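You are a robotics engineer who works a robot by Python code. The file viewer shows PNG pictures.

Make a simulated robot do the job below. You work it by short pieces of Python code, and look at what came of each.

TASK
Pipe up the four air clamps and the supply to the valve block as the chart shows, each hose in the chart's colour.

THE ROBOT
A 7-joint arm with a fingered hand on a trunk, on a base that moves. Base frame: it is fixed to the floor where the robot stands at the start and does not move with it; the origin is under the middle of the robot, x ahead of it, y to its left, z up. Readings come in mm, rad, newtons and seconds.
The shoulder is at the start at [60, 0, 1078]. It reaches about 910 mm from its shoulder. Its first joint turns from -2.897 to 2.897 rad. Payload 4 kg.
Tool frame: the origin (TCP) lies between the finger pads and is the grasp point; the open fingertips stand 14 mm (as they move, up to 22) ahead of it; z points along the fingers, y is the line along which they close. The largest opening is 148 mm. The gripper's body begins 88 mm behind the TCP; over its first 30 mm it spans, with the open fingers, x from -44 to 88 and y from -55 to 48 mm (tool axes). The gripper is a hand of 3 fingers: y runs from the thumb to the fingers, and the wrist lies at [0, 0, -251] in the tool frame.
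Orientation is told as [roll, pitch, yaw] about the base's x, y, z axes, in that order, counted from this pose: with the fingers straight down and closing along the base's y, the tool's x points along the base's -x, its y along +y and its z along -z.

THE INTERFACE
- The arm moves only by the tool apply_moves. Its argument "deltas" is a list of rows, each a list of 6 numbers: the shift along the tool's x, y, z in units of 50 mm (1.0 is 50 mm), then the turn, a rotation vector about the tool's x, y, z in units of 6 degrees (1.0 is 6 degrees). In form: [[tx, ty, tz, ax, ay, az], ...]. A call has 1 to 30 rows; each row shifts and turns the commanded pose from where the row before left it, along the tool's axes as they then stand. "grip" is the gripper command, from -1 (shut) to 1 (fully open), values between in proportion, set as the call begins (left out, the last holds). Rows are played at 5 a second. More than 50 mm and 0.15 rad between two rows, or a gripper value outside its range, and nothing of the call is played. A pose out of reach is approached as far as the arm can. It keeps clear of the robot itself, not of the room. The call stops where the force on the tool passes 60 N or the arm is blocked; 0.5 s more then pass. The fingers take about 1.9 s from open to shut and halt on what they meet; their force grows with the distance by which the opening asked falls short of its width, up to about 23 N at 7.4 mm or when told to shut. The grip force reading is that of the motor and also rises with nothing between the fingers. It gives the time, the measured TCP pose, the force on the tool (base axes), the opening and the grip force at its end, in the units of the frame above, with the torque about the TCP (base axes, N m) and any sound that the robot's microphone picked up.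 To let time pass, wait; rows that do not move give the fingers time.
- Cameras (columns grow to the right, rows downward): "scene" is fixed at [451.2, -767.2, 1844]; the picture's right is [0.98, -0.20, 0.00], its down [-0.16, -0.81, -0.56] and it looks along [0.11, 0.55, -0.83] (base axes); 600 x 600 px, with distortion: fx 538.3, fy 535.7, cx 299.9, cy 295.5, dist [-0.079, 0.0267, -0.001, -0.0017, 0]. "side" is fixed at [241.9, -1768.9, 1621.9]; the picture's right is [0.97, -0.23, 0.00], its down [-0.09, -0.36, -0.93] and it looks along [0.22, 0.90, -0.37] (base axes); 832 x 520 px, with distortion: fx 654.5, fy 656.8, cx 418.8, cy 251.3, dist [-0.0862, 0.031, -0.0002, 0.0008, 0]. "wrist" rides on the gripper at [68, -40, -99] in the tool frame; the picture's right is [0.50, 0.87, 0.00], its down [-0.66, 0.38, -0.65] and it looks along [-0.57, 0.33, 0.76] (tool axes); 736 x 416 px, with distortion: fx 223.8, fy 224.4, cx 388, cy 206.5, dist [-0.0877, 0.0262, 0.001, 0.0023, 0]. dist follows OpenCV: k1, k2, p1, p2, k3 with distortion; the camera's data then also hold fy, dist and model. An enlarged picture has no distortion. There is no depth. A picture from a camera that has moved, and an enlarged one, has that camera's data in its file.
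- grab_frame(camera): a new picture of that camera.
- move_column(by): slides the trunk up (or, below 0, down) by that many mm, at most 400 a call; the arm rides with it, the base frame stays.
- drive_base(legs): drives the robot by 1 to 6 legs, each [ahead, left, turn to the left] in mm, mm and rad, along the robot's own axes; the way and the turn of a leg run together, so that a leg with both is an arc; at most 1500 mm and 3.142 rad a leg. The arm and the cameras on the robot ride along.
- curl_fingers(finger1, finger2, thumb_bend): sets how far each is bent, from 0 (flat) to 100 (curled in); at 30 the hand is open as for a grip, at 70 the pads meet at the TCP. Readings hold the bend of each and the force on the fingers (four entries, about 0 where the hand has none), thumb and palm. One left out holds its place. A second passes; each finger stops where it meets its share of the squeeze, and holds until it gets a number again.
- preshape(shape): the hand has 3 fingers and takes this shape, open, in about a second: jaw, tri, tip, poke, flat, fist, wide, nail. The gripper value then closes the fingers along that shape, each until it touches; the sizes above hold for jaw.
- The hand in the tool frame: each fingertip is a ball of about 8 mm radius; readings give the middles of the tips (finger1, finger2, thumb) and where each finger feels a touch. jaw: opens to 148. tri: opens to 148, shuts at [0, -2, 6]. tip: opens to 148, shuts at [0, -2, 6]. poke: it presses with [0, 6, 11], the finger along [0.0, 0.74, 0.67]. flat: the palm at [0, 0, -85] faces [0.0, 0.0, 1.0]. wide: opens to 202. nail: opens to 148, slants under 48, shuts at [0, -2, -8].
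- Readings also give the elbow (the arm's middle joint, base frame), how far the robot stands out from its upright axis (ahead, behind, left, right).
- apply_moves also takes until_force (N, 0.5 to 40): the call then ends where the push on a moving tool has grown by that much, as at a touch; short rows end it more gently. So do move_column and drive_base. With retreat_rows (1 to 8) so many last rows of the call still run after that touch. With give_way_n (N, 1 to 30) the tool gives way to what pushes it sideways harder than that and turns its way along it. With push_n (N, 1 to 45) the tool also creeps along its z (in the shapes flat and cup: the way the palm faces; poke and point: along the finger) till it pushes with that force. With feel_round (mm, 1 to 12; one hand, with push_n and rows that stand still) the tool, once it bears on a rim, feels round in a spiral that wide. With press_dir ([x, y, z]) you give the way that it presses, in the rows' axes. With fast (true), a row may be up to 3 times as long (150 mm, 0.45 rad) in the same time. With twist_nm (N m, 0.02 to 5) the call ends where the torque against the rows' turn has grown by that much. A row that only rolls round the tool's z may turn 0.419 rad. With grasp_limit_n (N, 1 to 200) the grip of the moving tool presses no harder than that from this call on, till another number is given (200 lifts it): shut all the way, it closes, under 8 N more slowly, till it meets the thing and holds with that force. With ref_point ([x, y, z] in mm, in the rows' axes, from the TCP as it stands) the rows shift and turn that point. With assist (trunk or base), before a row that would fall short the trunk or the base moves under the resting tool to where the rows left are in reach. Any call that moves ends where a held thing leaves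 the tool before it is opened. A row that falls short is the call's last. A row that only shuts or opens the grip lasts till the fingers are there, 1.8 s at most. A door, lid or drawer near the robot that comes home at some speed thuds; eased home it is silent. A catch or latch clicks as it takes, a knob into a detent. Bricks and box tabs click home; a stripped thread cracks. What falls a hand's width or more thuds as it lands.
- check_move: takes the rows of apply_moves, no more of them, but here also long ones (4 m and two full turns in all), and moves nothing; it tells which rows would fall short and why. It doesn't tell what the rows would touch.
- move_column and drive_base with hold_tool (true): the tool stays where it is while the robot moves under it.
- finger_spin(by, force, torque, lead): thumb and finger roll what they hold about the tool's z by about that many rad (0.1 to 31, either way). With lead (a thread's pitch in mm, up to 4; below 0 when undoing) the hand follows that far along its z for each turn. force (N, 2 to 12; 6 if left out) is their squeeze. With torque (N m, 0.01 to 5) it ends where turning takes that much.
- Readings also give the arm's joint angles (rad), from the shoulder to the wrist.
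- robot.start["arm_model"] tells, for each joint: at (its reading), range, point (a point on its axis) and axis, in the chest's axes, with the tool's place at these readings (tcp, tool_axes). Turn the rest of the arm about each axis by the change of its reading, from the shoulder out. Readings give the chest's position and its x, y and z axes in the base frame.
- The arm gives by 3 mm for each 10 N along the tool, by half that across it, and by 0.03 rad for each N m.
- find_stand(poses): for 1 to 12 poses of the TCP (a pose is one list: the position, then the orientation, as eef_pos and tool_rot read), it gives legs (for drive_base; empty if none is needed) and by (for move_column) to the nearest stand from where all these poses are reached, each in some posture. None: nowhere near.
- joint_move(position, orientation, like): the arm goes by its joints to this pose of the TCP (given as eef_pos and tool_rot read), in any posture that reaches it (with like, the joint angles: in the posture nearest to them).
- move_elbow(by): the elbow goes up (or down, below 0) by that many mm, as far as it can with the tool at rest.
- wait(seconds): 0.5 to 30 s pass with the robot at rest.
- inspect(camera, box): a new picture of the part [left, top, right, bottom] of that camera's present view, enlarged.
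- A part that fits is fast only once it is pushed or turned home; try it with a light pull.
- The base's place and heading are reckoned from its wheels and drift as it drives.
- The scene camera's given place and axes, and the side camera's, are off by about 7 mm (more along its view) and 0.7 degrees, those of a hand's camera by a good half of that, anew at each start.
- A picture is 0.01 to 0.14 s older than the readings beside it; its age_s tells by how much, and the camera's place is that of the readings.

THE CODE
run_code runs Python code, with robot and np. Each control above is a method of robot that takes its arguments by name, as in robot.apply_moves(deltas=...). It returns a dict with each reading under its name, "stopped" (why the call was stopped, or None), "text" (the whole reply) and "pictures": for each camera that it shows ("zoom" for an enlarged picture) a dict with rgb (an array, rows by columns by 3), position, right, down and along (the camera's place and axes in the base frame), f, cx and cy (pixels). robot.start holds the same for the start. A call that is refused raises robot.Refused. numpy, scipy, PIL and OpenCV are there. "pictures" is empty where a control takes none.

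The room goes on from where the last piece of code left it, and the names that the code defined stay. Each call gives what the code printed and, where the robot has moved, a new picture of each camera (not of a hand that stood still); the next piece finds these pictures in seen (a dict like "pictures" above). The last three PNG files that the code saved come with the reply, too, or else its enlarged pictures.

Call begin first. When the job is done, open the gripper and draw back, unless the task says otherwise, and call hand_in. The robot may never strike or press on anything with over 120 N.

Request:
begin()

```text
The code runs in /workdir/runs/start0.
time: 0.0
eef_pos: [228.0, -244.7, 1192.1]
tool_rot: [0.0, 0.0, 0.0]
force: [-0.5, -0.1, 1.2]
moment: [0.0, -0.01, 0.01]
gripper_width: 147.8
grasp_force: 0.1
shape: jaw
bend: [30.0, 30.0, 30.0]
finger forces: [0.0, 0.0, 0.1, 0.0, 0.1, 0.0]
fingertips: [[71.0, 41.1, 5.2], [-70.9, 41.4, 5.7], [0.5, -82.5, 6.5]]
joint angles: [-0.48, -0.501, -0.958, 1.787, -0.405, 1.653, -2.021]
elbow: [-55.3, -91.4, 1382.3]
trunk travel left (down, up): [-513.0, 77.0]
robot x, y, heading: [0.3, -3.0, 0.001]
stands out: [311.0, 285.0, 324.0, 336.0]
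chest position: [0.5, -0.5, 1077.8]
chest axes: [[1.0, 0.0, 0.0001], [0.0, 1.0, 0.0], [-0.0001, 0.0, 1.0]]
at 0 s; pictures: scene, wrist, side
```

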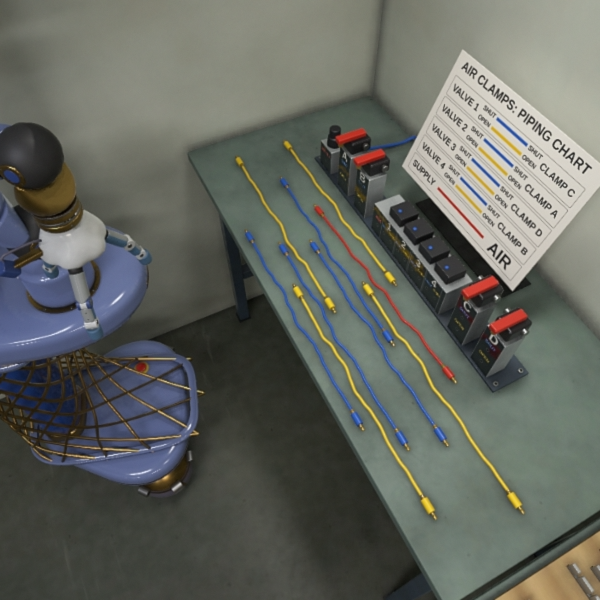

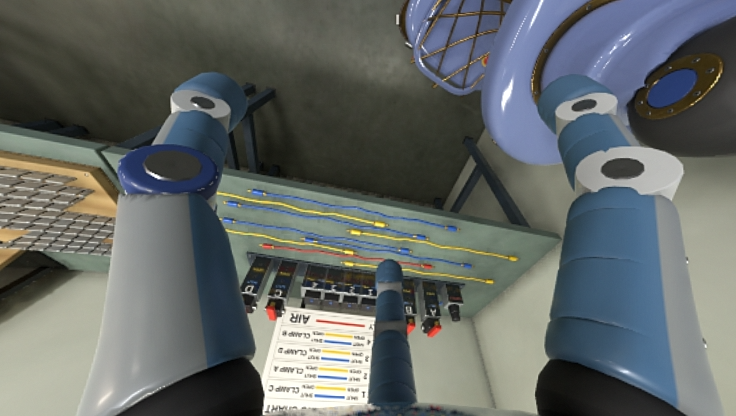

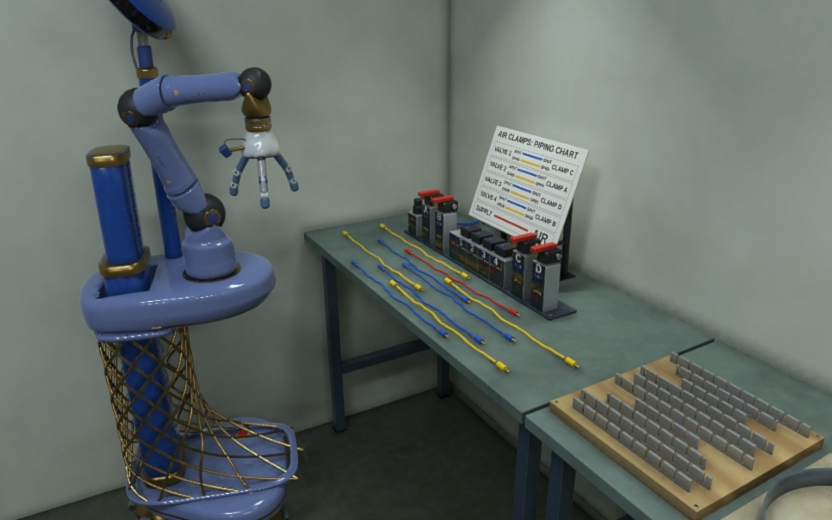

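```python
import json
print({k:(v if k!='pictures' else None) for k,v in robot.start.items() if k!='text'})
from PIL import Image
def save(p,name): Image.fromarray(p['rgb'].astype(np.uint8)).save(name)
r=robot.inspect(camera='scene',box=[390,40,600,300]); print(r['text']); save(r['pictures']['zoom'],'a.png')
r=robot.inspect(camera='side',box=[390,170,590,330]); save(r['pictures']['zoom'],'b.png')
r=robot.inspect(camera='scene',box=[300,110,540,400]); save(r['pictures']['zoom'],'c.png')
print({k:v for k,v in r['pictures']['zoom'].items() if k!='rgb'}, r['pictures']['zoom']['rgb'].shape)
```

```text
{'stopped': None, 'time': 0.0, 'eef_pos': [228.0, -244.7, 1192.1], 'tool_rot': [0.0, 0.0, 0.0], 'force': [-0.5, -0.1, 1.2], 'moment': [0.0, -0.01, 0.01], 'gripper_width': 147.8, 'grasp_force': 0.1, 'shape': 'jaw', 'bend': [30.0, 30.0, 30.0], 'finger forces': [0.0, 0.0, 0.1, 0.0, 0.1, 0.0], 'fingertips': [[71.0, 41.1, 5.2], [-70.9, 41.4, 5.7], [0.5, -82.5, 6.5]], 'joint angles': [-0.48, -0.501, -0.958, 1.787, -0.405, 1.653, -2.021], 'elbow': [-55.3, -91.4, 1382.3], 'trunk travel left (down, up)': [-513.0, 77.0], 'robot x, y, heading': [0.3, -3.0, 0.001], 'stands out': [311.0, 285.0, 324.0, 336.0], 'chest position': [0.5, -0.5, 1077.8], 'chest axes': [[1.0, 0.0, 0.0001], [0.0, 1.0, 0.0], [-0.0001, 0.0, 1.0]], 'pictures': None, 'arm_model': {'at': [-0.47962, -0.50143, -0.95836, 1.78739, -0.40561, 1.6523, -2.02161], 'range': [[-2.86234, 2.86234], [-1.46608, 2.05949], [-2.56563, 2.56563], [0.03491, 2.56563], [-2.86234, 2.86234], [-2.00713, 2.00713], [-3.00197, 3.00197]], 'point': [[60.0, 0.0, -161.7], [60.1, 0.0, 0.2], [17.0, -22.4, 88.7], [-53.4, -92.7, 305.4], [30.7, -149.4, 347.3], [228.0, -244.9, 365.2], [228.0, -244.9, 295.2]], 'axis': [[-0.0001, 0.0, -1.0], [-0.4614, 0.8872,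 0.0], [-0.4265, -0.2218, 0.8769], [0.3713, 0.8411, 0.3933], [0.8972, -0.4341, 0.0814], [0.4356, 0.9002, 0.0], [0.0, 0.0001, -1.0]], 'slides': [False, False, False, False, False, False, False], 'tcp': [228.0, -244.8, 114.5], 'tool_axes': [[-1.0, -0.0001, 0.0], [-0.0001, 1.0, 0.0001], [0.0, 0.0001, -1.0]]}}
2.21 times; it has an f, cx and cy of its own
{'position': array([ 451.2, -767.2, 1844. ]), 'right': array([ 0.9804, -0.1972,  0.    ]), 'down': array([-0.1629, -0.8102, -0.563 ]), 'along': array([ 0.111 ,  0.5519, -0.8265]), 'f': 1083.2, 'cx': 51.9, 'cy': 384.1, 'age_s': 0.123} (600, 600, 3)
at 0 s; pictures: a.png, b.png, c.png
```

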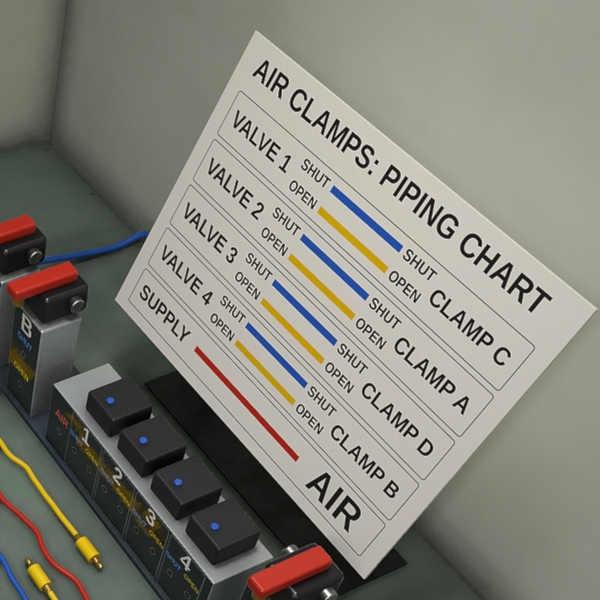

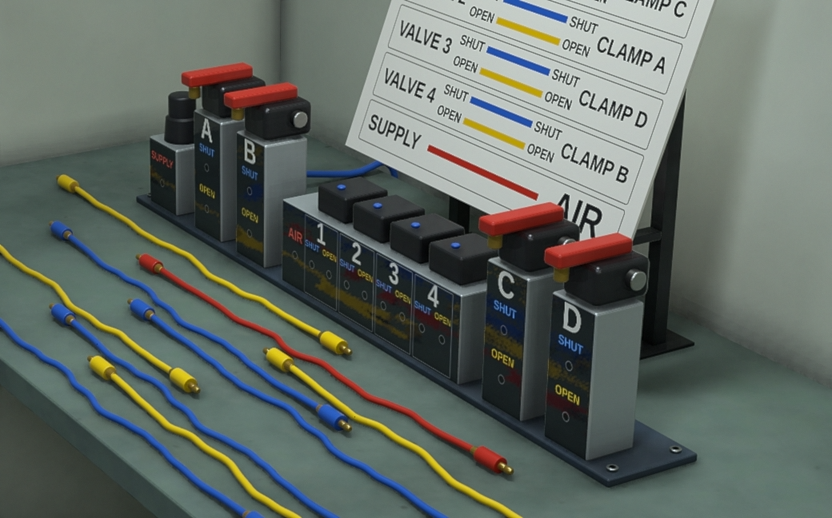

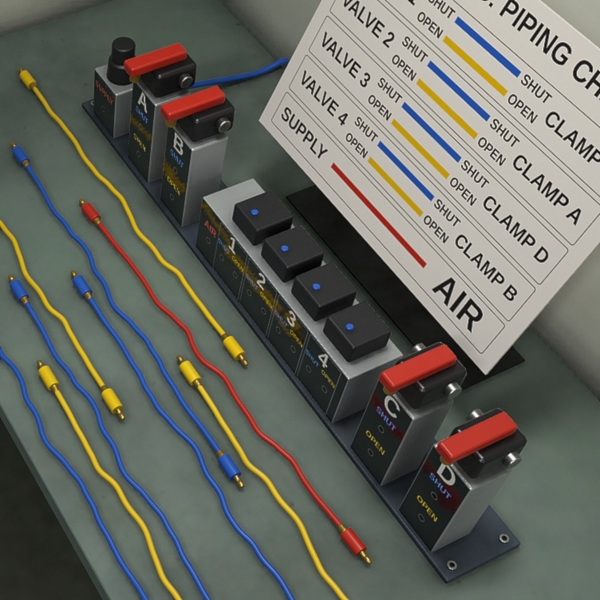

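```python
r=robot.inspect(camera='side',box=[400,185,490,255]); save(r['pictures']['zoom'],'a.png'); za=r['pictures']['zoom']
r=robot.inspect(camera='side',box=[450,220,570,320]); save(r['pictures']['zoom'],'b.png'); zb=r['pictures']['zoom']
r=robot.inspect(camera='scene',box=[340,400,540,540]); save(r['pictures']['zoom'],'c.png'); zc=r['pictures']['zoom']
print({k:v for k,v in robot.start['pictures']['scene'].items() if k!='rgb'})
print({k:v for k,v in robot.start['pictures']['wrist'].items() if k!='rgb'})
print({k:v for k,v in robot.start['pictures']['side'].items() if k!='rgb'})
for z in (za,zb,zc): print({k:v for k,v in z.items() if k!='rgb'})
```

```text
{'position': array([ 451.2, -767.2, 1844. ]), 'right': array([ 0.9804, -0.1972,  0.    ]), 'down': array([-0.1629, -0.8102, -0.563 ]), 'along': array([ 0.111 ,  0.5519, -0.8265]), 'f': 538.3, 'cx': 299.9, 'cy': 295.5, 'fy': 535.7, 'dist': array([-0.079 ,  0.0267, -0.001 , -0.0017,  0.    ]), 'model': 'radial', 'age_s': 0.123}
{'position': array([ 158.4, -284.4, 1291.1]), 'right': array([-5.006e-01,  8.657e-01, -7.000e-04]), 'down': array([0.6544, 0.3789, 0.6544]), 'along': array([ 0.5668,  0.3271, -0.7562]), 'f': 223.8, 'cx': 388.0, 'cy': 206.5, 'fy': 224.4, 'dist': array([-0.0877,  0.0262,  0.001 ,  0.0023,  0.    ]), 'model': 'radial', 'age_s': 0.097}
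{'position': array([  241.9, -1768.9,  1621.9]), 'right': array([ 0.9722, -0.2342,  0.    ]), 'down': array([-0.0858, -0.3563, -0.9304]), 'along': array([ 0.2179,  0.9045, -0.3665]), 'f': 654.5, 'cx': 418.8, 'cy': 251.3, 'fy': 656.8, 'dist': array([-0.0862,  0.031 , -0.0002,  0.0008,  0.    ]), 'model': 'radial', 'age_s': 0.129}
{'position': array([  241.9, -1768.9,  1621.9]), 'right': array([ 0.9722, -0.2342,  0.    ]), 'down': array([-0.0858, -0.3563, -0.9304]), 'along': array([ 0.2179,  0.9045, -0.3665]), 'f': 4852.1, 'cx': 221.3, 'cy': 490.6, 'age_s': 0.129}
{'position': array([  241.9, -1768.9,  1621.9]), 'right': array([ 0.9722, -0.2342,  0.    ]), 'down': array([-0.0858, -0.3563, -0.9304]), 'along': array([ 0.2179,  0.9045, -0.3665]), 'f': 3388.9, 'cx': -58.3, 'cy': 162.1, 'age_s': 0.129}
{'position': array([ 451.2, -767.2, 1844. ]), 'right': array([ 0.9804, -0.1972,  0.    ]), 'down': array([-0.1629, -0.8102, -0.563 ]), 'along': array([ 0.111 ,  0.5519, -0.8265]), 'f': 1551.9, 'cx': -116.2, 'cy': -218.3, 'age_s': 0.123}
at 0 s; pictures: a.png, b.png, c.png
```

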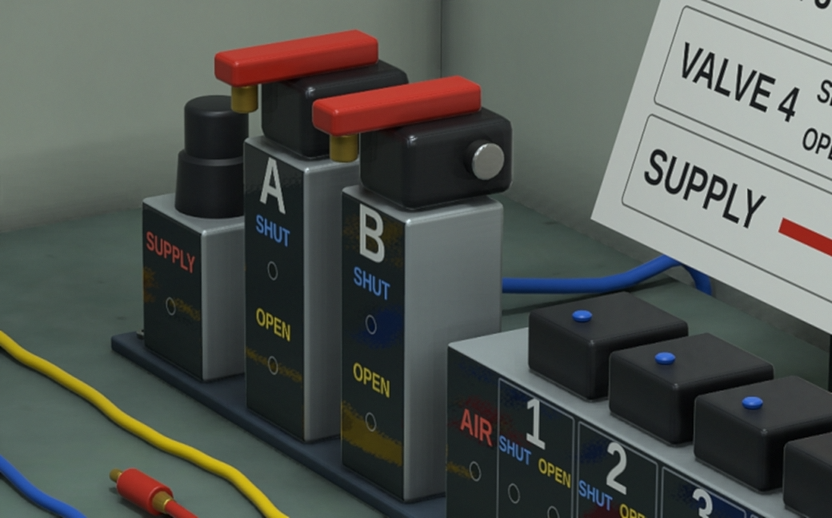

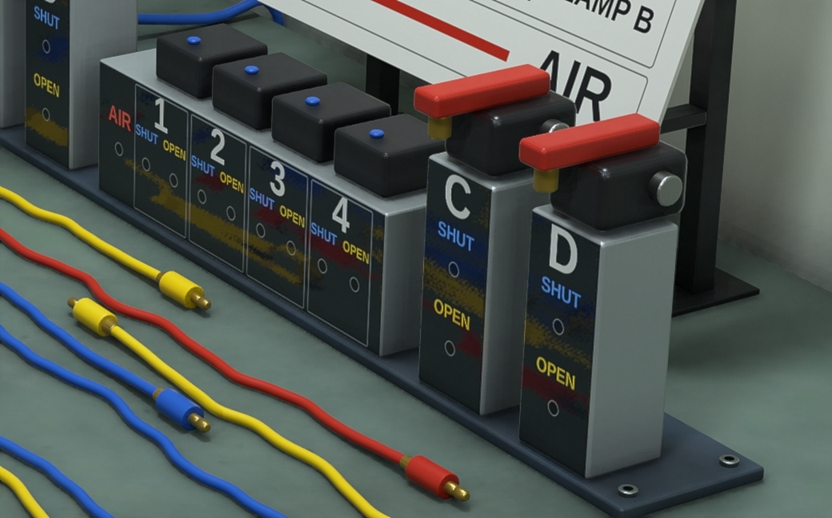

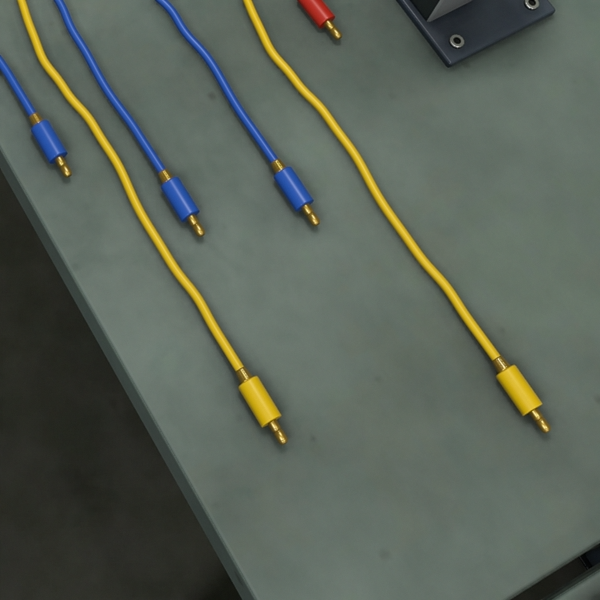

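```python
import cv2
from scipy.spatial.transform import Rotation as Rot
def ray(p,u,v):
    f=p['f']; fy=p.get('fy',f)
    if 'dist' in p and p['dist'] is not None:
        K=np.array([[f,0,p['cx']],[0,fy,p['cy']],[0,0,1.]])
        x,y=cv2.undistortPointsIter(np.array([[[u,v]]],float),K,np.array(p['dist'],float),None,None,(cv2.TERM_CRITERIA_COUNT|cv2.TERM_CRITERIA_EPS,100,1e-10))[0,0]
    else: x,y=(u-p['cx'])/f,(v-p['cy'])/fy
    d=x*np.array(p['right'])+y*np.array(p['down'])+np.array(p['along'])
    return np.array(p['position'],float), d/np.linalg.norm(d)
def proj(p,X):
    X=np.atleast_2d(np.array(X,float))-np.array(p['position'])
    c=np.stack([X@p['right'],X@p['down'],X@p['along']],1)
    f=p['f']; fy=p.get('fy',f)
    K=np.array([[f,0,p['cx']],[0,fy,p['cy']],[0,0,1.]])
    d=np.array(p['dist'],float) if p.get('dist') is not None else np.zeros(5)
    return cv2.projectPoints(c,np.zeros(3),np.zeros(3),K,d)[0][:,0]
def tri(rays):
    A=np.zeros((3,3));b=np.zeros(3)
    for o,d in rays:
        M=np.eye(3)-np.outer(d,d);A+=M;b+=M@o
    X=np.linalg.solve(A,b)
    return X,[float(np.linalg.norm(np.cross(X-o,d))) for o,d in rays]
def onz(p,u,v,z):
    o,d=ray(p,u,v); return o+d*(z-o[2])/d[2]
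def zoom(cam,box,name=None):
    z=robot.inspect(camera=cam,box=[int(b) for b in box])['pictures']['zoom']
    if name: save(z,name)
    return z
zd=zoom('scene',[310,120,410,230],'a.png')
ze=zoom('scene',[365,195,475,325],'b.png')
zf=zoom('scene',[430,270,540,400],'c.png')
```

```text
at 0 s; pictures: a.png, b.png, c.png
```

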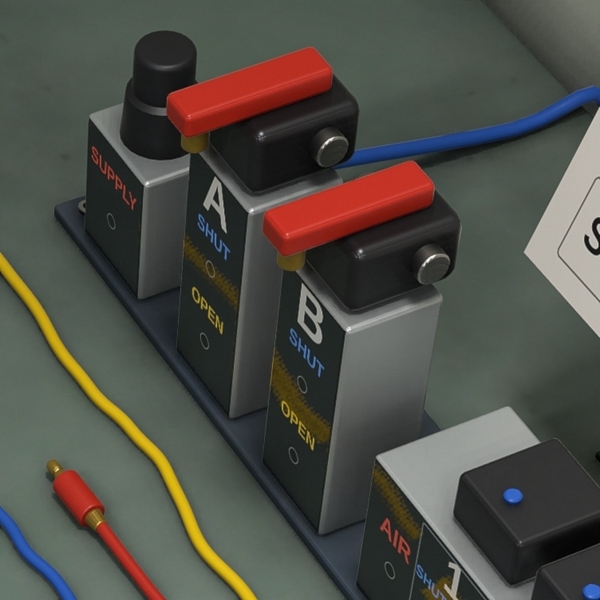

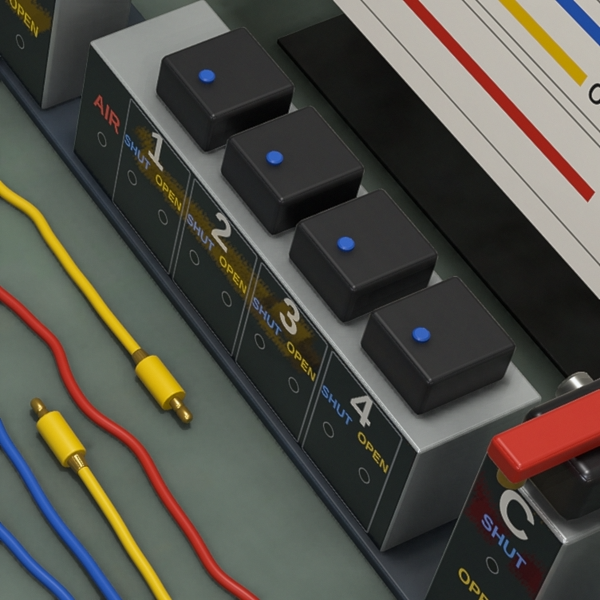

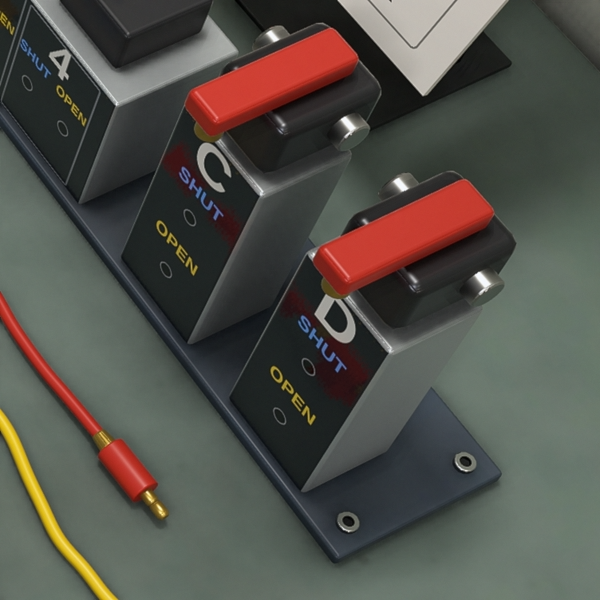

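```python
obs={'SUP':[(za,171,306),(zd,111,222)],'AS':[(za,272.5,270),(zd,210,269)],'AO':[(za,273,365),(zd,205,341)],
'BS':[(za,371,325),(zd,302,384)],'BO':[(za,371,421),(zd,293.5,455)],'AIR':[(zb,119,149),(ze,102,140)],
'1S':[(zb,146,164),(ze,132,177)],'1O':[(zb,174,180),(ze,163,217)],'2S':[(zb,202,196),(ze,194,257)],'2O':[(zb,231,213),(ze,227,299)],
'3S':[(zb,261,231),(ze,260,341)],'3O':[(zb,291,248),(ze,294,385)],'4S':[(zb,322,266),(ze,329,429)],'4O':[(zb,354,284),(ze,364,476)],
'CS':[(zb,454,269),(zf,190,217)],'CO':[(zb,450,348),(zf,166,269)],'DS':[(zb,558,326),(zf,309,367)],'DO':[(zb,553,408),(zf,280,416)],
'redtip':[(zb,467,497),(zf,164,516)],'redbody':[(zb,428,476),(zf,128,470)],'ytip':[(zb,209,306),(ze,188,421)],'ybody':[(zb,180,289),(ze,161,382)],
'bolt1':[(zb,628,490),(zf,348,522)],'bolt2':[(zb,729,459),(zf,465,462)]}
P0={}
for k,o in obs.items():
    X,e=tri([ray(*a) for a in o]);P0[k]=X;print(k,X.round(1),np.round(e,1))
```

```text
SUP [722.1 286.6 882.4] [8.6 8.6]
AS [746.9 196.3 928.3] [8.1 8.1]
AO [747.3 196.  883.7] [8.2 8.2]
BS [769.5 116.  928.5] [7.6 7.6]
BO [769.5 114.7 885.1] [7.4 7.4]
AIR [791.6  33.1 890.6] [6.9 6.9]
1S [799.8   5.5 890.9] [6.7 6.7]
1O [807.7 -23.7 891.3] [6.4 6.4]
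2S [815.4 -52.1 891.8] [6.1 6.1]
2O [823.4 -81.2 892.2] [6.1 6.1]
3S [ 831.7 -108.8  891.5] [5.9 5.9]
3O [ 839.1 -138.2  892.6] [5.8 5.8]
4S [ 847.1 -166.3  892.7] [5.7 5.7]
4O [ 854.4 -195.9  893.8] [5.3 5.3]
CS [ 877.1 -275.7  933.8] [4.7 4.7]
CO [ 877.4 -275.9  889.1] [4.7 4.7]
DS [ 899.1 -357.1  935. ] [4.3 4.3]
DO [ 899.5 -357.3  890.2] [4.2 4.2]
redtip [ 846.2 -379.8  857.9] [3.6 3.6]
redbody [ 836.5 -355.7  859.1] [5. 5.]
ytip [ 796.6 -124.4  855.7] [5.2 5.2]
ybody [788.9 -99.  856.2] [6.5 6.5]
bolt1 [ 922.  -400.6  863.3] [3.8 3.8]
bolt2 [ 983.4 -384.5  865.4] [3.9 3.9]
at 0 s; pictures: none, as the robot has not moved
```

```python
Z=[0,0,0,0,0,0]
def show(r,keys=('eef_pos','tool_rot','force','gripper_width','grasp_force','bend','fingertips','stopped')):
    print({k:r.get(k) for k in keys})
for sh in ['jaw','tip','nail']:
    r=robot.preshape(shape=sh); print(sh)
    for g in [-0.5,-0.75,-1]:
        r=robot.apply_moves(deltas=[Z]*3,grip=g); show(r,('gripper_width','bend','fingertips','time'))
        if g==-0.75:
            zoom('side',[200,110,320,230],f'{sh}.png')
print(r['text'])
```

```text
jaw
{'gripper_width': 38.0, 'bend': [61.0, 61.0, 60.0], 'fingertips': [[21.7, 13.2, 4.6], [-21.5, 13.0, 5.4], [-0.5, -27.2, 6.3]], 'time': 3.7}
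{'gripper_width': 18.9, 'bend': [65.0, 65.0, 65.0], 'fingertips': [[14.1, 8.8, 4.8], [-13.7, 9.1, 5.0], [0.2, -16.7, 5.8]], 'time': 5.2}
{'gripper_width': 0.2, 'bend': [71.0, 71.0, 70.0], 'fingertips': [[4.5, 3.9, 6.2], [-4.9, 3.7, 5.5], [-0.3, -3.9, 5.6]], 'time': 7.0}
tip
{'gripper_width': 37.0, 'bend': [60.0, 60.0, 60.0], 'fingertips': [[22.2, 12.8, 5.9], [-22.1, 13.1, 6.8], [0.1, -26.8, 6.0]], 'time': 10.9}
{'gripper_width': 17.9, 'bend': [65.0, 65.0, 65.0], 'fingertips': [[14.8, 7.9, 6.5], [-15.1, 7.7, 6.2], [0.8, -16.0, 5.7]], 'time': 12.5}
{'gripper_width': 0.2, 'bend': [71.0, 71.0, 70.0], 'fingertips': [[5.4, 2.5, 6.1], [-4.5, 3.2, 6.2], [0.5, -6.3, 5.0]], 'time': 14.1}
nail
{'gripper_width': 37.1, 'bend': [64.0, 64.0, 53.0], 'fingertips': [[23.0, 13.7, -8.3], [-23.1, 13.0, -8.1], [0.1, -27.1, -8.2]], 'time': 18.1}
{'gripper_width': 17.6, 'bend': [71.0, 71.0, 58.0], 'fingertips': [[14.5, 8.1, -7.8], [-13.3, 7.7, -8.3], [0.1, -16.6, -8.1]], 'time': 19.7}
{'gripper_width': 0.0, 'bend': [75.0, 75.0, 65.0], 'fingertips': [[4.3, 2.7, -8.4], [-6.0, 3.5, -7.6], [-0.2, -6.1, -7.9]], 'time': 21.3}
time: 21.3
eef_pos: [228.0, -244.8, 1192.1]
tool_rot: [0.0, 0.0, 0.0]
force: [0.2, -0.2, -0.6]
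mean force: [-0.02, 0.06, -0.19]
moment: [-0.01, -0.02, -0.02]
gripper_width: 0.0
grasp_force: 22.8
shape: nail
bend: [75.0, 75.0, 65.0]
finger forces: [0.0, 0.0, 0.0, 0.0, 0.0, 0.1]
fingertips: [[4.3, 2.7, -8.4], [-6.0, 3.5, -7.6], [-0.2, -6.1, -7.9]]
joint angles: [-0.48, -0.501, -0.958, 1.787, -0.405, 1.653, -2.021]
elbow: [-55.3, -91.4, 1382.3]
joints allow a turn about the tool's z of: [5.411, -1.396]
trunk travel left (down, up): [-513.0, 77.0]
robot x, y, heading: [0.3, -3.0, 0.001]
stands out: [285.0, 285.0, 324.0, 307.0]
chest position: [0.5, -0.5, 1077.8]
chest axes: [[1.0, 0.0, 0.0], [0.0, 1.0, 0.0], [0.0, 0.0, 1.0]]
at 21 s; pictures: scene, wrist, side, jaw.png, tip.png, nail.png
```

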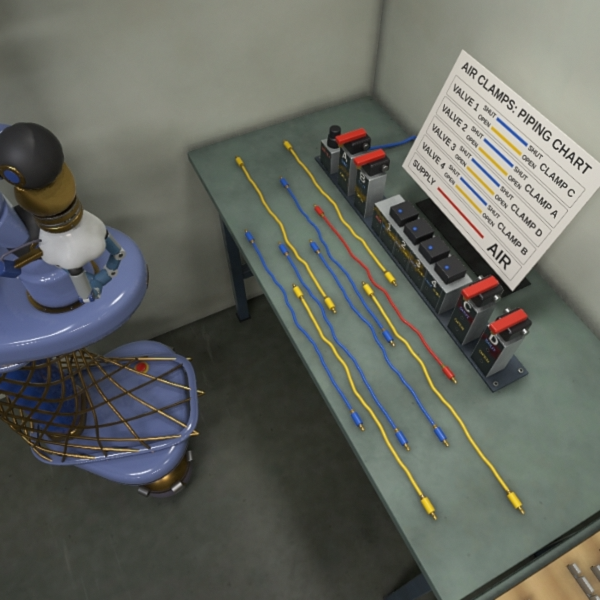

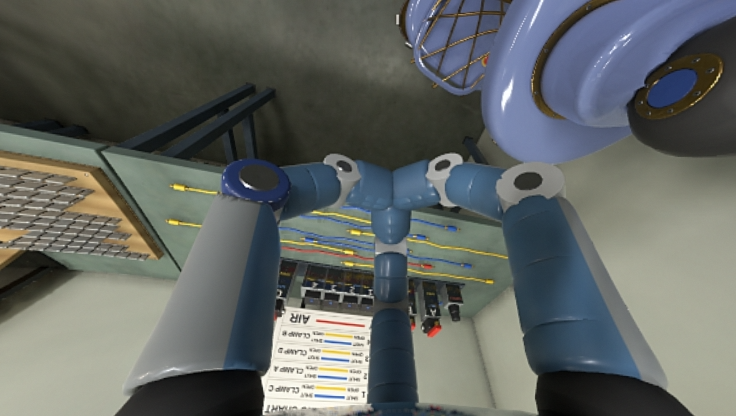

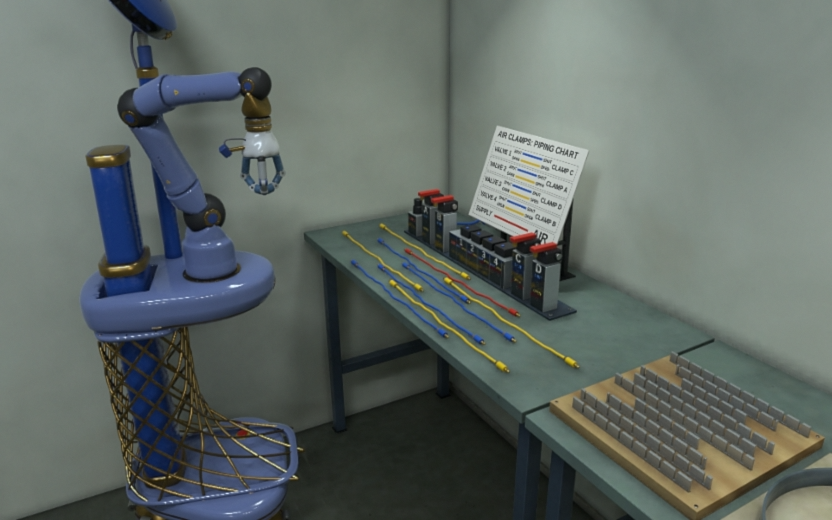

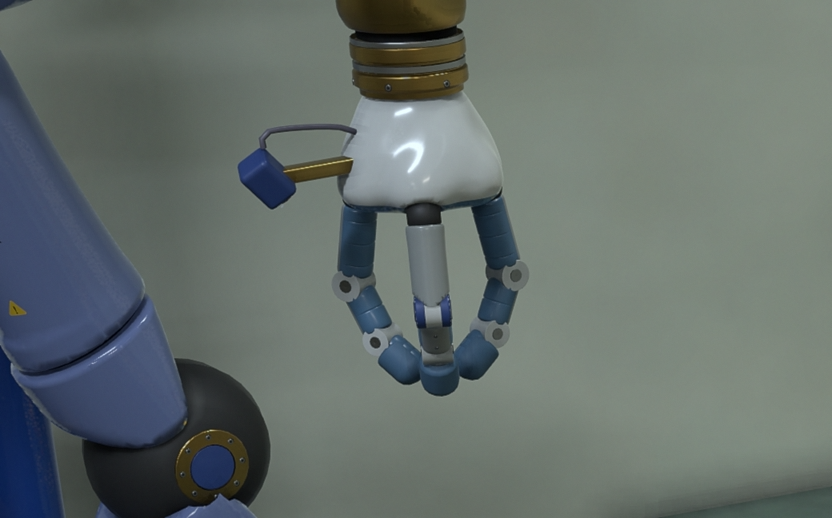

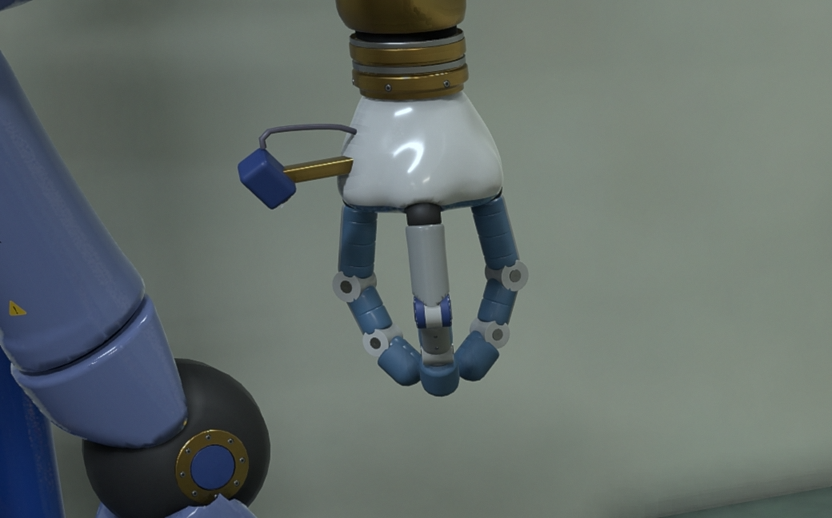

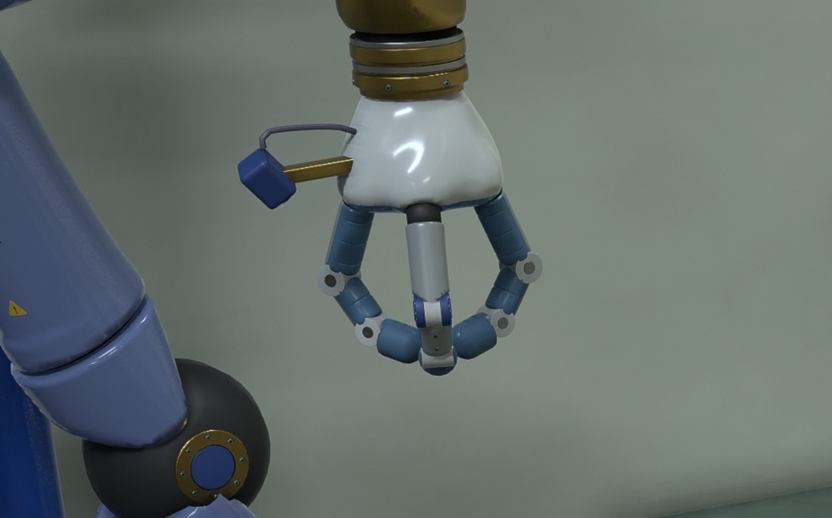

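```python
import time,datetime
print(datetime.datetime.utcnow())
r=robot.preshape(shape='jaw')
for b in [(65,65,0),(65,65,15),(65,65,45),(65,65,75),(55,55,85),(55,55,100),(67,67,55),(68,68,55),(70,70,55)]:
    r=robot.curl_fingers(finger1=b[0],finger2=b[1],thumb_bend=b[2]); print(b,end=' '); show(r,('gripper_width','bend','fingertips','time'))
    if b==(55,55,100): zoom('side',[200,110,320,230],'a.png')
print(r['text'])
zg=zoom('scene',[220,130,420,330],'b.png')
zh=zoom('scene',[270,260,540,530],'c.png')
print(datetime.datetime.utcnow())
```

```text
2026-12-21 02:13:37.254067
(65, 65, 0) {'gripper_width': 112.7, 'bend': [59.0, 60.0, 0.0], 'fingertips': [[21.3, 13.2, 9.0], [-22.3, 13.2, 9.3], [-0.2, -110.7, -13.6]], 'time': 23.5}
(65, 65, 15) {'gripper_width': 99.8, 'bend': [65.0, 65.0, 21.0], 'fingertips': [[15.2, 8.1, 5.5], [-14.9, 8.2, 6.3], [-0.2, -103.7, -6.2]], 'time': 24.7}
(65, 65, 45) {'gripper_width': 66.9, 'bend': [65.0, 65.0, 46.0], 'fingertips': [[15.2, 8.1, 5.5], [-14.9, 8.2, 6.3], [0.2, -71.4, 8.0]], 'time': 26.0}
(65, 65, 75) {'gripper_width': 3.3, 'bend': [65.0, 65.0, 73.0], 'fingertips': [[15.2, 8.1, 5.5], [-14.9, 8.2, 6.3], [-0.1, -0.9, 2.2]], 'time': 27.3}
(55, 55, 85) {'gripper_width': 23.1, 'bend': [55.0, 55.0, 89.0], 'fingertips': [[31.8, 18.5, 6.3], [-31.3, 18.0, 6.0], [-0.6, 14.7, -16.3]], 'time': 28.6}
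(55, 55, 100) {'gripper_width': 40.3, 'bend': [55.0, 55.0, 100.0], 'fingertips': [[31.8, 18.5, 6.3], [-31.3, 18.0, 6.0], [0.5, 28.4, -38.3]], 'time': 29.8}
(67, 67, 55) {'gripper_width': 4.9, 'bend': [67.0, 67.0, 85.0], 'fingertips': [[12.2, 7.0, 5.5], [-12.9, 6.2, 6.2], [0.1, -5.3, -3.3]], 'time': 31.0}
(68, 68, 55) {'gripper_width': 27.2, 'bend': [68.0, 68.0, 55.0], 'fingertips': [[10.2, 5.9, 6.0], [-9.9, 6.3, 6.1], [-0.1, -35.1, 6.3]], 'time': 32.1}
(70, 70, 55) {'gripper_width': 25.4, 'bend': [70.0, 69.0, 55.0], 'fingertips': [[8.7, 3.7, 5.3], [-8.6, 3.6, 5.6], [0.0, -35.6, 5.3]], 'time': 33.0}
time: 33.0
eef_pos: [228.0, -244.8, 1192.1]
tool_rot: [0.0, 0.0, 0.0]
force: [0.1, -0.5, 0.2]
mean force: [0.34, -0.17, -0.13]
moment: [-0.04, -0.04, -0.01]
gripper_width: 25.4
grasp_force: 0.0
shape: fingers
bend: [70.0, 69.0, 55.0]
finger forces: [0.0, 0.0, 0.1, 0.1, 0.0, 0.1]
fingertips: [[8.7, 3.7, 5.3], [-8.6, 3.6, 5.6], [0.0, -35.6, 5.3]]
joint angles: [-0.48, -0.501, -0.958, 1.787, -0.405, 1.653, -2.021]
elbow: [-55.3, -91.4, 1382.3]
trunk travel left (down, up): [-513.0, 77.0]
robot x, y, heading: [0.3, -3.0, 0.001]
stands out: [279.0, 285.0, 324.0, 319.0]
chest position: [0.5, -0.5, 1077.8]
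chest axes: [[1.0, 0.0, 0.0], [0.0, 1.0, 0.0], [0.0, 0.0, 1.0]]
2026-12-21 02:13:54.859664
at 33 s; pictures: scene, wrist, side, a.png, b.png, c.png
```

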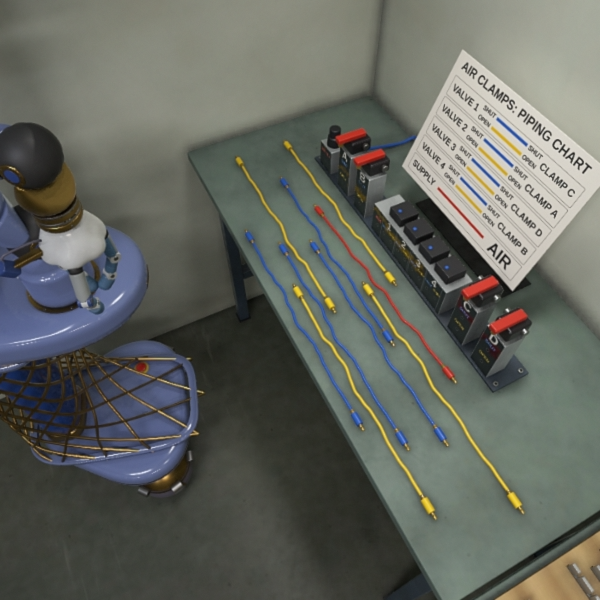

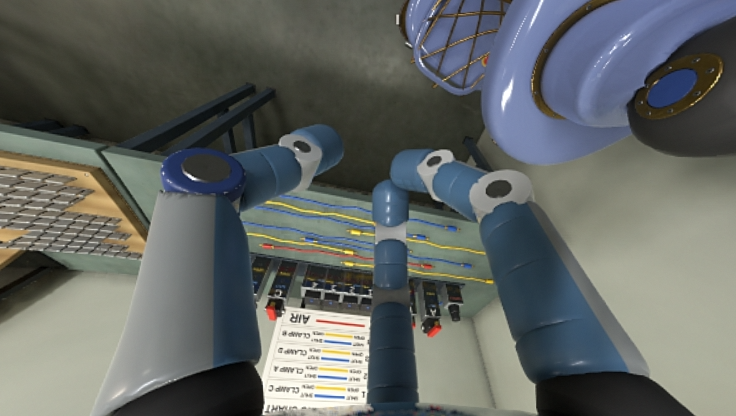

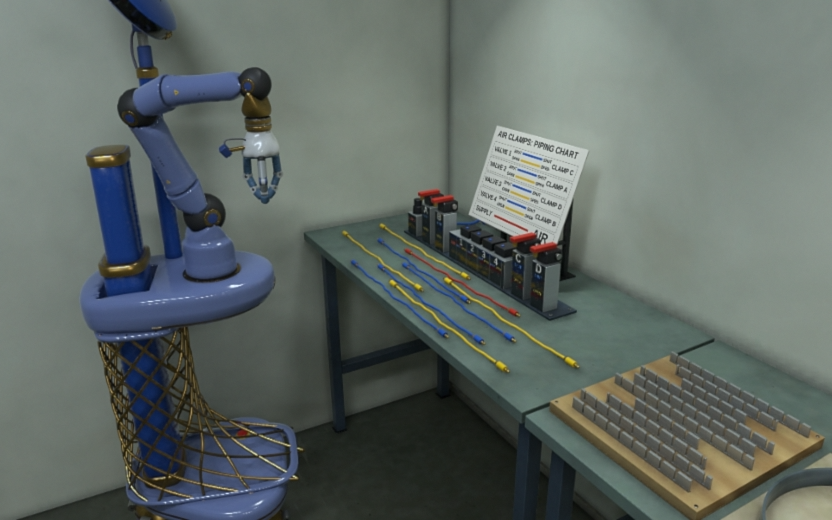

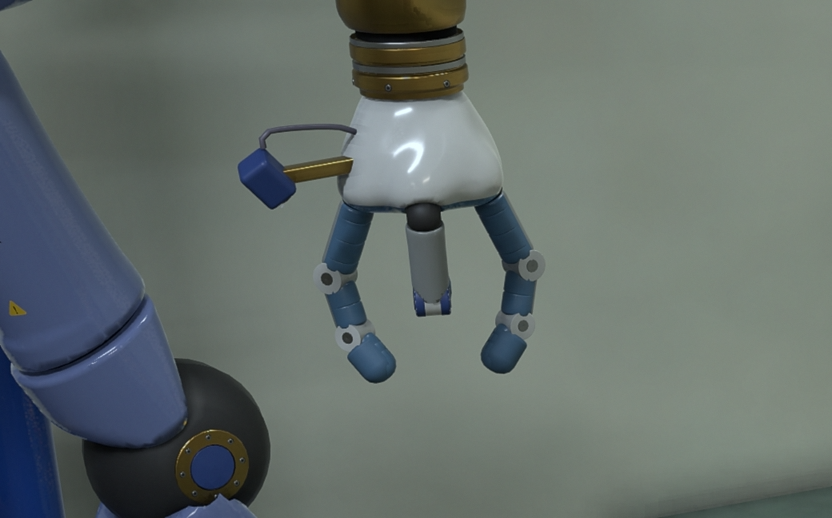

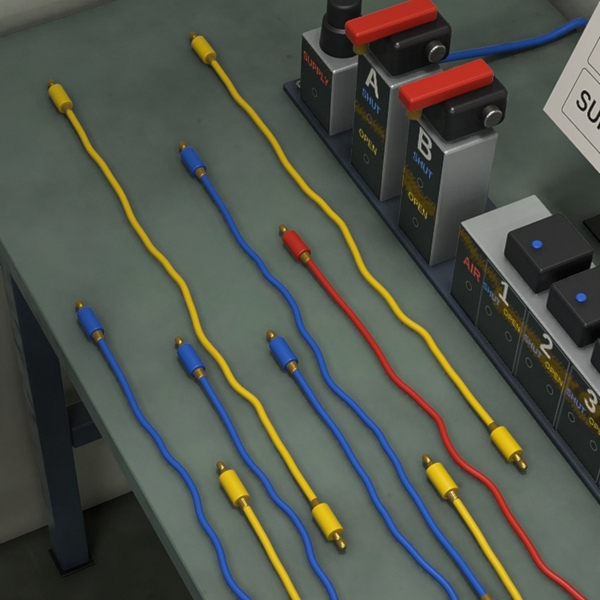

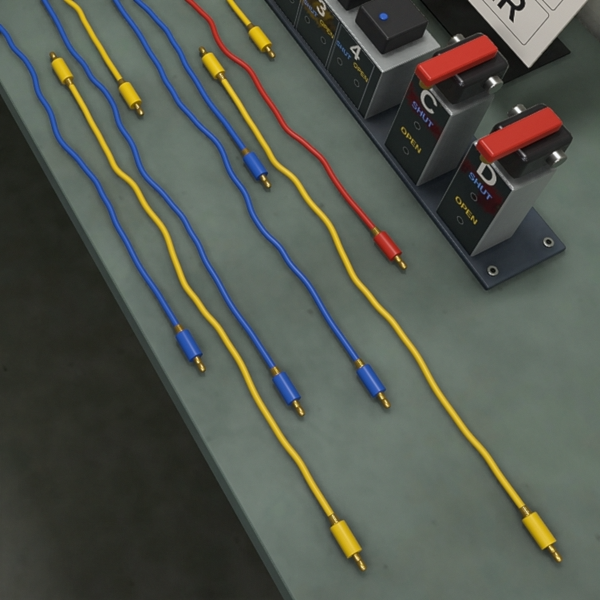

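```python
names=['SUP','AS','AO','BS','BO','AIR','1S','1O','2S','2O','3S','3O','4S','4O','CS','CO','DS','DO']
Q=np.array([P0[k] for k in names]); c=Q.mean(0)
u_,s_,vt=np.linalg.svd((Q-c)[:,:2]); t=np.array([*vt[0],0]); t*=np.sign(t[1]); n=np.array([t[1],-t[0],0]); up=np.array([0,0,1.])
O=P0['2O'].copy(); O[2]=0
print('n',n,'t',t,np.degrees(np.arctan2(n[1],n[0])),O)
def pf(X): X=np.array(X)-O; return np.stack([X@n,X@t,X@up],-1)
def bf(p): p=np.array(p,float); return O+p[...,0:1]*n+p[...,1:2]*t+p[...,2:3]*up
for k in names: print(k,pf(P0[k]).round(1))
H={'Y1':[(zg,204,48),(zg,507,443)],'Y2':[(zg,60,97),(zg,328,521)],'B1':[(zg,192,161),(zh,254,164)],'R':[(zg,295,245),(zh,388,245)],
'B2':[(zg,283,353),(zh,372,379)],'B3':[(zg,190,360),(zh,286,388)],'B4':[(zg,90,321),(zh,189,345)],'Y3':[(zh,213,66),(zh,539,530)],'Y4':[(zh,62,70),(zh,346,538)]}
for k,v in H.items():
    a,b=[pf(onz(*q,857)) for q in v]; print(k,a.round(0),b.round(0),np.linalg.norm(a-b).round(0))
sc=robot.start['pictures']['scene']
for q in [(188,155),(437,599),(372,96),(599,520)]: print(pf(onz(sc,*q,849)).round(0))
print(pf([0,0,0]))
```

```text
n [0.9641486  0.26536291 0.        ] t [-0.26536291  0.9641486  -0.        ] 15.38851796435969 [823.35580587 -81.15793432   0.        ]
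SUP [ -0.  381.5 882.4]
AS [-1.000e-01  2.878e+02  9.283e+02]
AO [2.000e-01 2.874e+02 8.837e+02]
BS [4.000e-01 2.043e+02 9.285e+02]
BO [1.000e-01 2.032e+02 8.851e+02]
AIR [-3.000e-01  1.186e+02  8.906e+02]
1S [3.000e-01 8.980e+01 8.909e+02]
1O [2.000e-01 5.960e+01 8.913e+02]
2S [1.000e-01 3.010e+01 8.918e+02]
2O [  0.    0.  892.2]
3S [ 7.000e-01 -2.890e+01  8.915e+02]
3O [ 1.000e-01 -5.920e+01  8.926e+02]
4S [ 3.000e-01 -8.840e+01  8.927e+02]
4O [-6.000e-01 -1.188e+02  8.938e+02]
CS [ 2.000e-01 -2.018e+02  9.338e+02]
CO [ 4.000e-01 -2.021e+02  8.891e+02]
DS [-2.000e-01 -2.862e+02  9.350e+02]
DO [ 1.000e-01 -2.864e+02  8.902e+02]
Y1 [-40. 503. 857.] [-32. -10. 857.] 513.0
Y2 [-186.  502.  857.] [-189.  -12.  857.] 513.0
B1 [-115.  374.  857.] [-119. -138.  857.] 512.0
R [-81. 245. 857.] [ -54. -269.  857.] 515.0
B2 [-144.  146.  857.] [-143. -369.  857.] 515.0
B3 [-214.  173.  857.] [-214. -342.  857.] 515.0
B4 [-268.  246.  857.] [-270. -270.  857.] 516.0
Y3 [-95. -18. 857.] [ -95. -535.  857.] 517.0
Y4 [-238.   48.  857.] [-239. -469.  857.] 517.0
[-299.  600.  849.]
[-307. -603.  849.]
[293. 602. 849.]
[  23. -636.  849.]
[-772.30104383  296.73639996    0.        ]
at 33 s; pictures: none, as the robot has not moved
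```

```python
R0=np.diag([-1.,1,-1])
def r2R(rpy): return Rot.from_euler('xyz',rpy).as_matrix()@R0
def R2r(R): return Rot.from_matrix(R@R0).as_euler('xyz')
S={}
def upd(r):
    S['r']=r; S['p']=np.array(r['eef_pos'],float); S['R']=r2R(r['tool_rot']); return r
def rows_to(p0,Ra,p1,Rb,step=40,astep=0.13):
    rv=Rot.from_matrix(Ra.T@Rb).as_rotvec()
    N=int(max(1,np.ceil(np.linalg.norm(p1-p0)/step),np.ceil(np.linalg.norm(rv)/astep)))
    rows=[];R=Ra.copy();dR=Rot.from_rotvec(rv/N).as_matrix()
    for i in range(N):
        rows.append([*(R.T@(p1-p0)/N/50),*(np.degrees(rv/N)/6)]); R=R@dR
    return [[float(x) for x in r] for r in rows]
def path_rows(wps,step=40,astep=0.13):
    p,R=S['p'],S['R'];rows=[]
    for p1,R1 in wps:
        p1=np.array(p1,float); R1=R if R1 is None else R1
        rows+=rows_to(p,R,p1,R1,step,astep);p,R=p1,R1
    return rows
def play(rows,**kw):
    for i in range(0,len(rows),30):
        r=upd(robot.apply_moves(deltas=rows[i:i+30],**kw))
        if r['stopped']: print('STOPPED',r['stopped']);break
    return r
def go(p,R=None,step=40,astep=0.13,**kw):
    return play(path_rows([(p,R)],step,astep),**kw)
def toolR(a,alpha,roll=0):
    # a: plug axis; alpha: lean of tool z from straight down toward a; roll about a (deg)
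    a=np.array(a,float);a/=np.linalg.norm(a);u=up-a*(a@up);u/=np.linalg.norm(u)
    u=Rot.from_rotvec(a*np.radians(roll)).apply(u);al=np.radians(alpha)
    z=np.sin(al)*a-np.cos(al)*u;y=np.cos(al)*a+np.sin(al)*u
    return np.stack([np.cross(y,z),y,z],1)
def st():
    r=S['r'];print('pf',pf(S['p']).round(1),'rot',r['tool_rot'],'F',r.get('mean force',r['force']),'q',np.round(r['joint angles'],2),'elb',pf(r['elbow']).round(0),'bend',r['bend'],'ff',r['finger forces'],'t',r['time'],r['stopped'] or '')
tg=bf([-680,30,0]);print(tg)
r=upd(robot.drive_base(legs=[[0,-150,0],[0,0,float(np.arctan2(n[1],n[0]))]]));print(r['text'])
x,y,h=r['robot x, y, heading'];d=tg[:2]-[x,y]
r=upd(robot.drive_base(legs=[[float(d@[np.cos(h),np.sin(h)]),float(d@[-np.sin(h),np.cos(h)]),0]]));print(r['text'])
```

```text
[ 159.77386917 -232.68025375    0.        ]
time: 35.5
eef_pos: [284.2, -323.9, 1192.0]
tool_rot: [0.002, -0.001, 0.266]
force: [0.3, -0.9, -0.2]
moment: [0.02, -0.02, 0.02]
gripper_width: 25.4
grasp_force: 0.0
shape: fingers
bend: [70.0, 69.0, 55.0]
finger forces: [0.0, 0.0, 0.0, 0.0, 0.0, 0.0]
fingertips: [[8.7, 3.7, 5.3], [-8.6, 3.6, 5.6], [0.0, -35.6, 5.3]]
joint angles: [-0.48, -0.501, -0.958, 1.787, -0.407, 1.653, -2.021]
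elbow: [-26.2, -250.8, 1383.6]
trunk travel left (down, up): [-513.0, 77.0]
robot x, y, heading: [3.5, -148.0, 0.266]
stands out: [279.0, 311.0, 323.0, 319.0]
chest position: [-0.9, -146.2, 1077.8]
chest axes: [[0.9652, 0.2617, 0.0001], [-0.2617, 0.9652, 0.0005], [0.0, -0.0005, 1.0]]
time: 37.2
eef_pos: [436.9, -407.4, 1192.3]
tool_rot: [0.0, -0.001, 0.267]
force: [0.4, -0.2, 0.0]
moment: [0.03, 0.04, -0.02]
gripper_width: 25.4
grasp_force: 0.1
shape: fingers
bend: [70.0, 69.0, 55.0]
finger forces: [0.1, 0.1, 0.0, 0.0, 0.0, 0.1]
fingertips: [[8.7, 3.7, 5.3], [-8.6, 3.6, 5.6], [0.0, -35.6, 5.3]]
joint angles: [-0.48, -0.501, -0.958, 1.787, -0.405, 1.653, -2.021]
elbow: [125.5, -334.1, 1381.4]
trunk travel left (down, up): [-513.0, 77.0]
robot x, y, heading: [153.6, -232.7, 0.261]
stands out: [280.0, 318.0, 323.0, 319.0]
chest position: [154.2, -231.0, 1077.5]
chest axes: [[0.9647, 0.2634, -0.0005], [-0.2634, 0.9647, 0.0005], [0.0006, -0.0004, 1.0]]
at 37 s; pictures: scene, wrist, side
```

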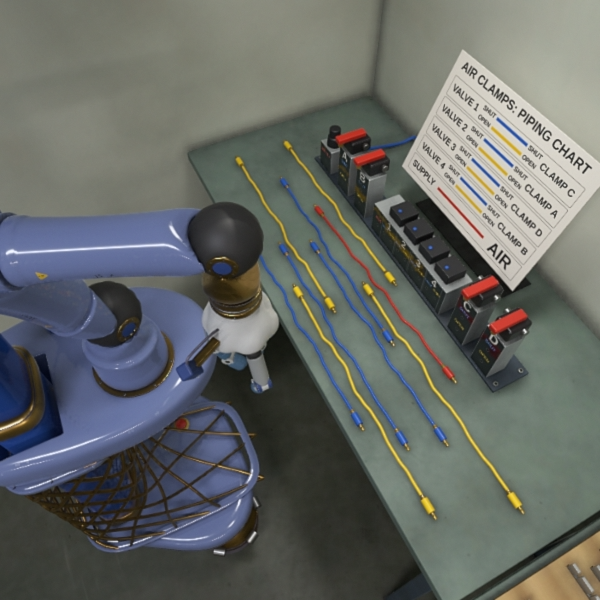

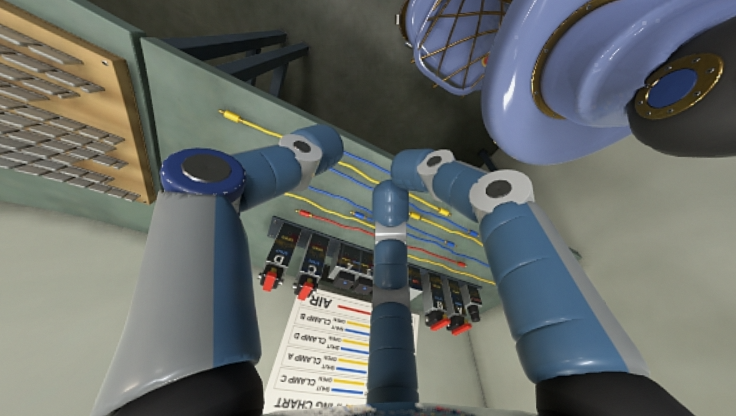

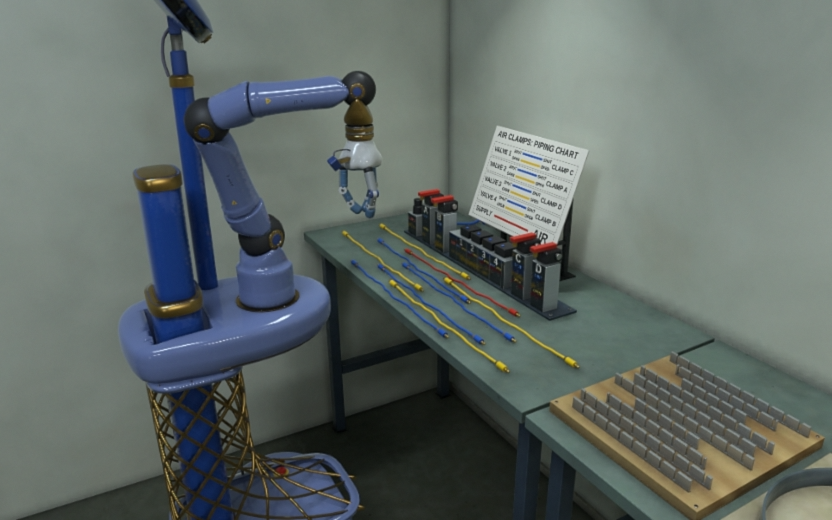

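```python
upd(robot.curl_fingers(finger1=62,finger2=62,thumb_bend=100))
Ri=toolR(n,40)
rows=path_rows([(bf([-200,-50,1080]),Ri),(bf([-100,0,940]),Ri)])
print(len(rows));print(robot.check_move(deltas=rows)['text'])
```

```text
18
every row is in reach
fingertips at the last pose, as now bent (base frame): [[733.0, -86.0, 941.0], [744.0, -122.0, 941.0], [727.0, -107.0, 968.0]]
at 38 s; pictures: scene, wrist, side
```

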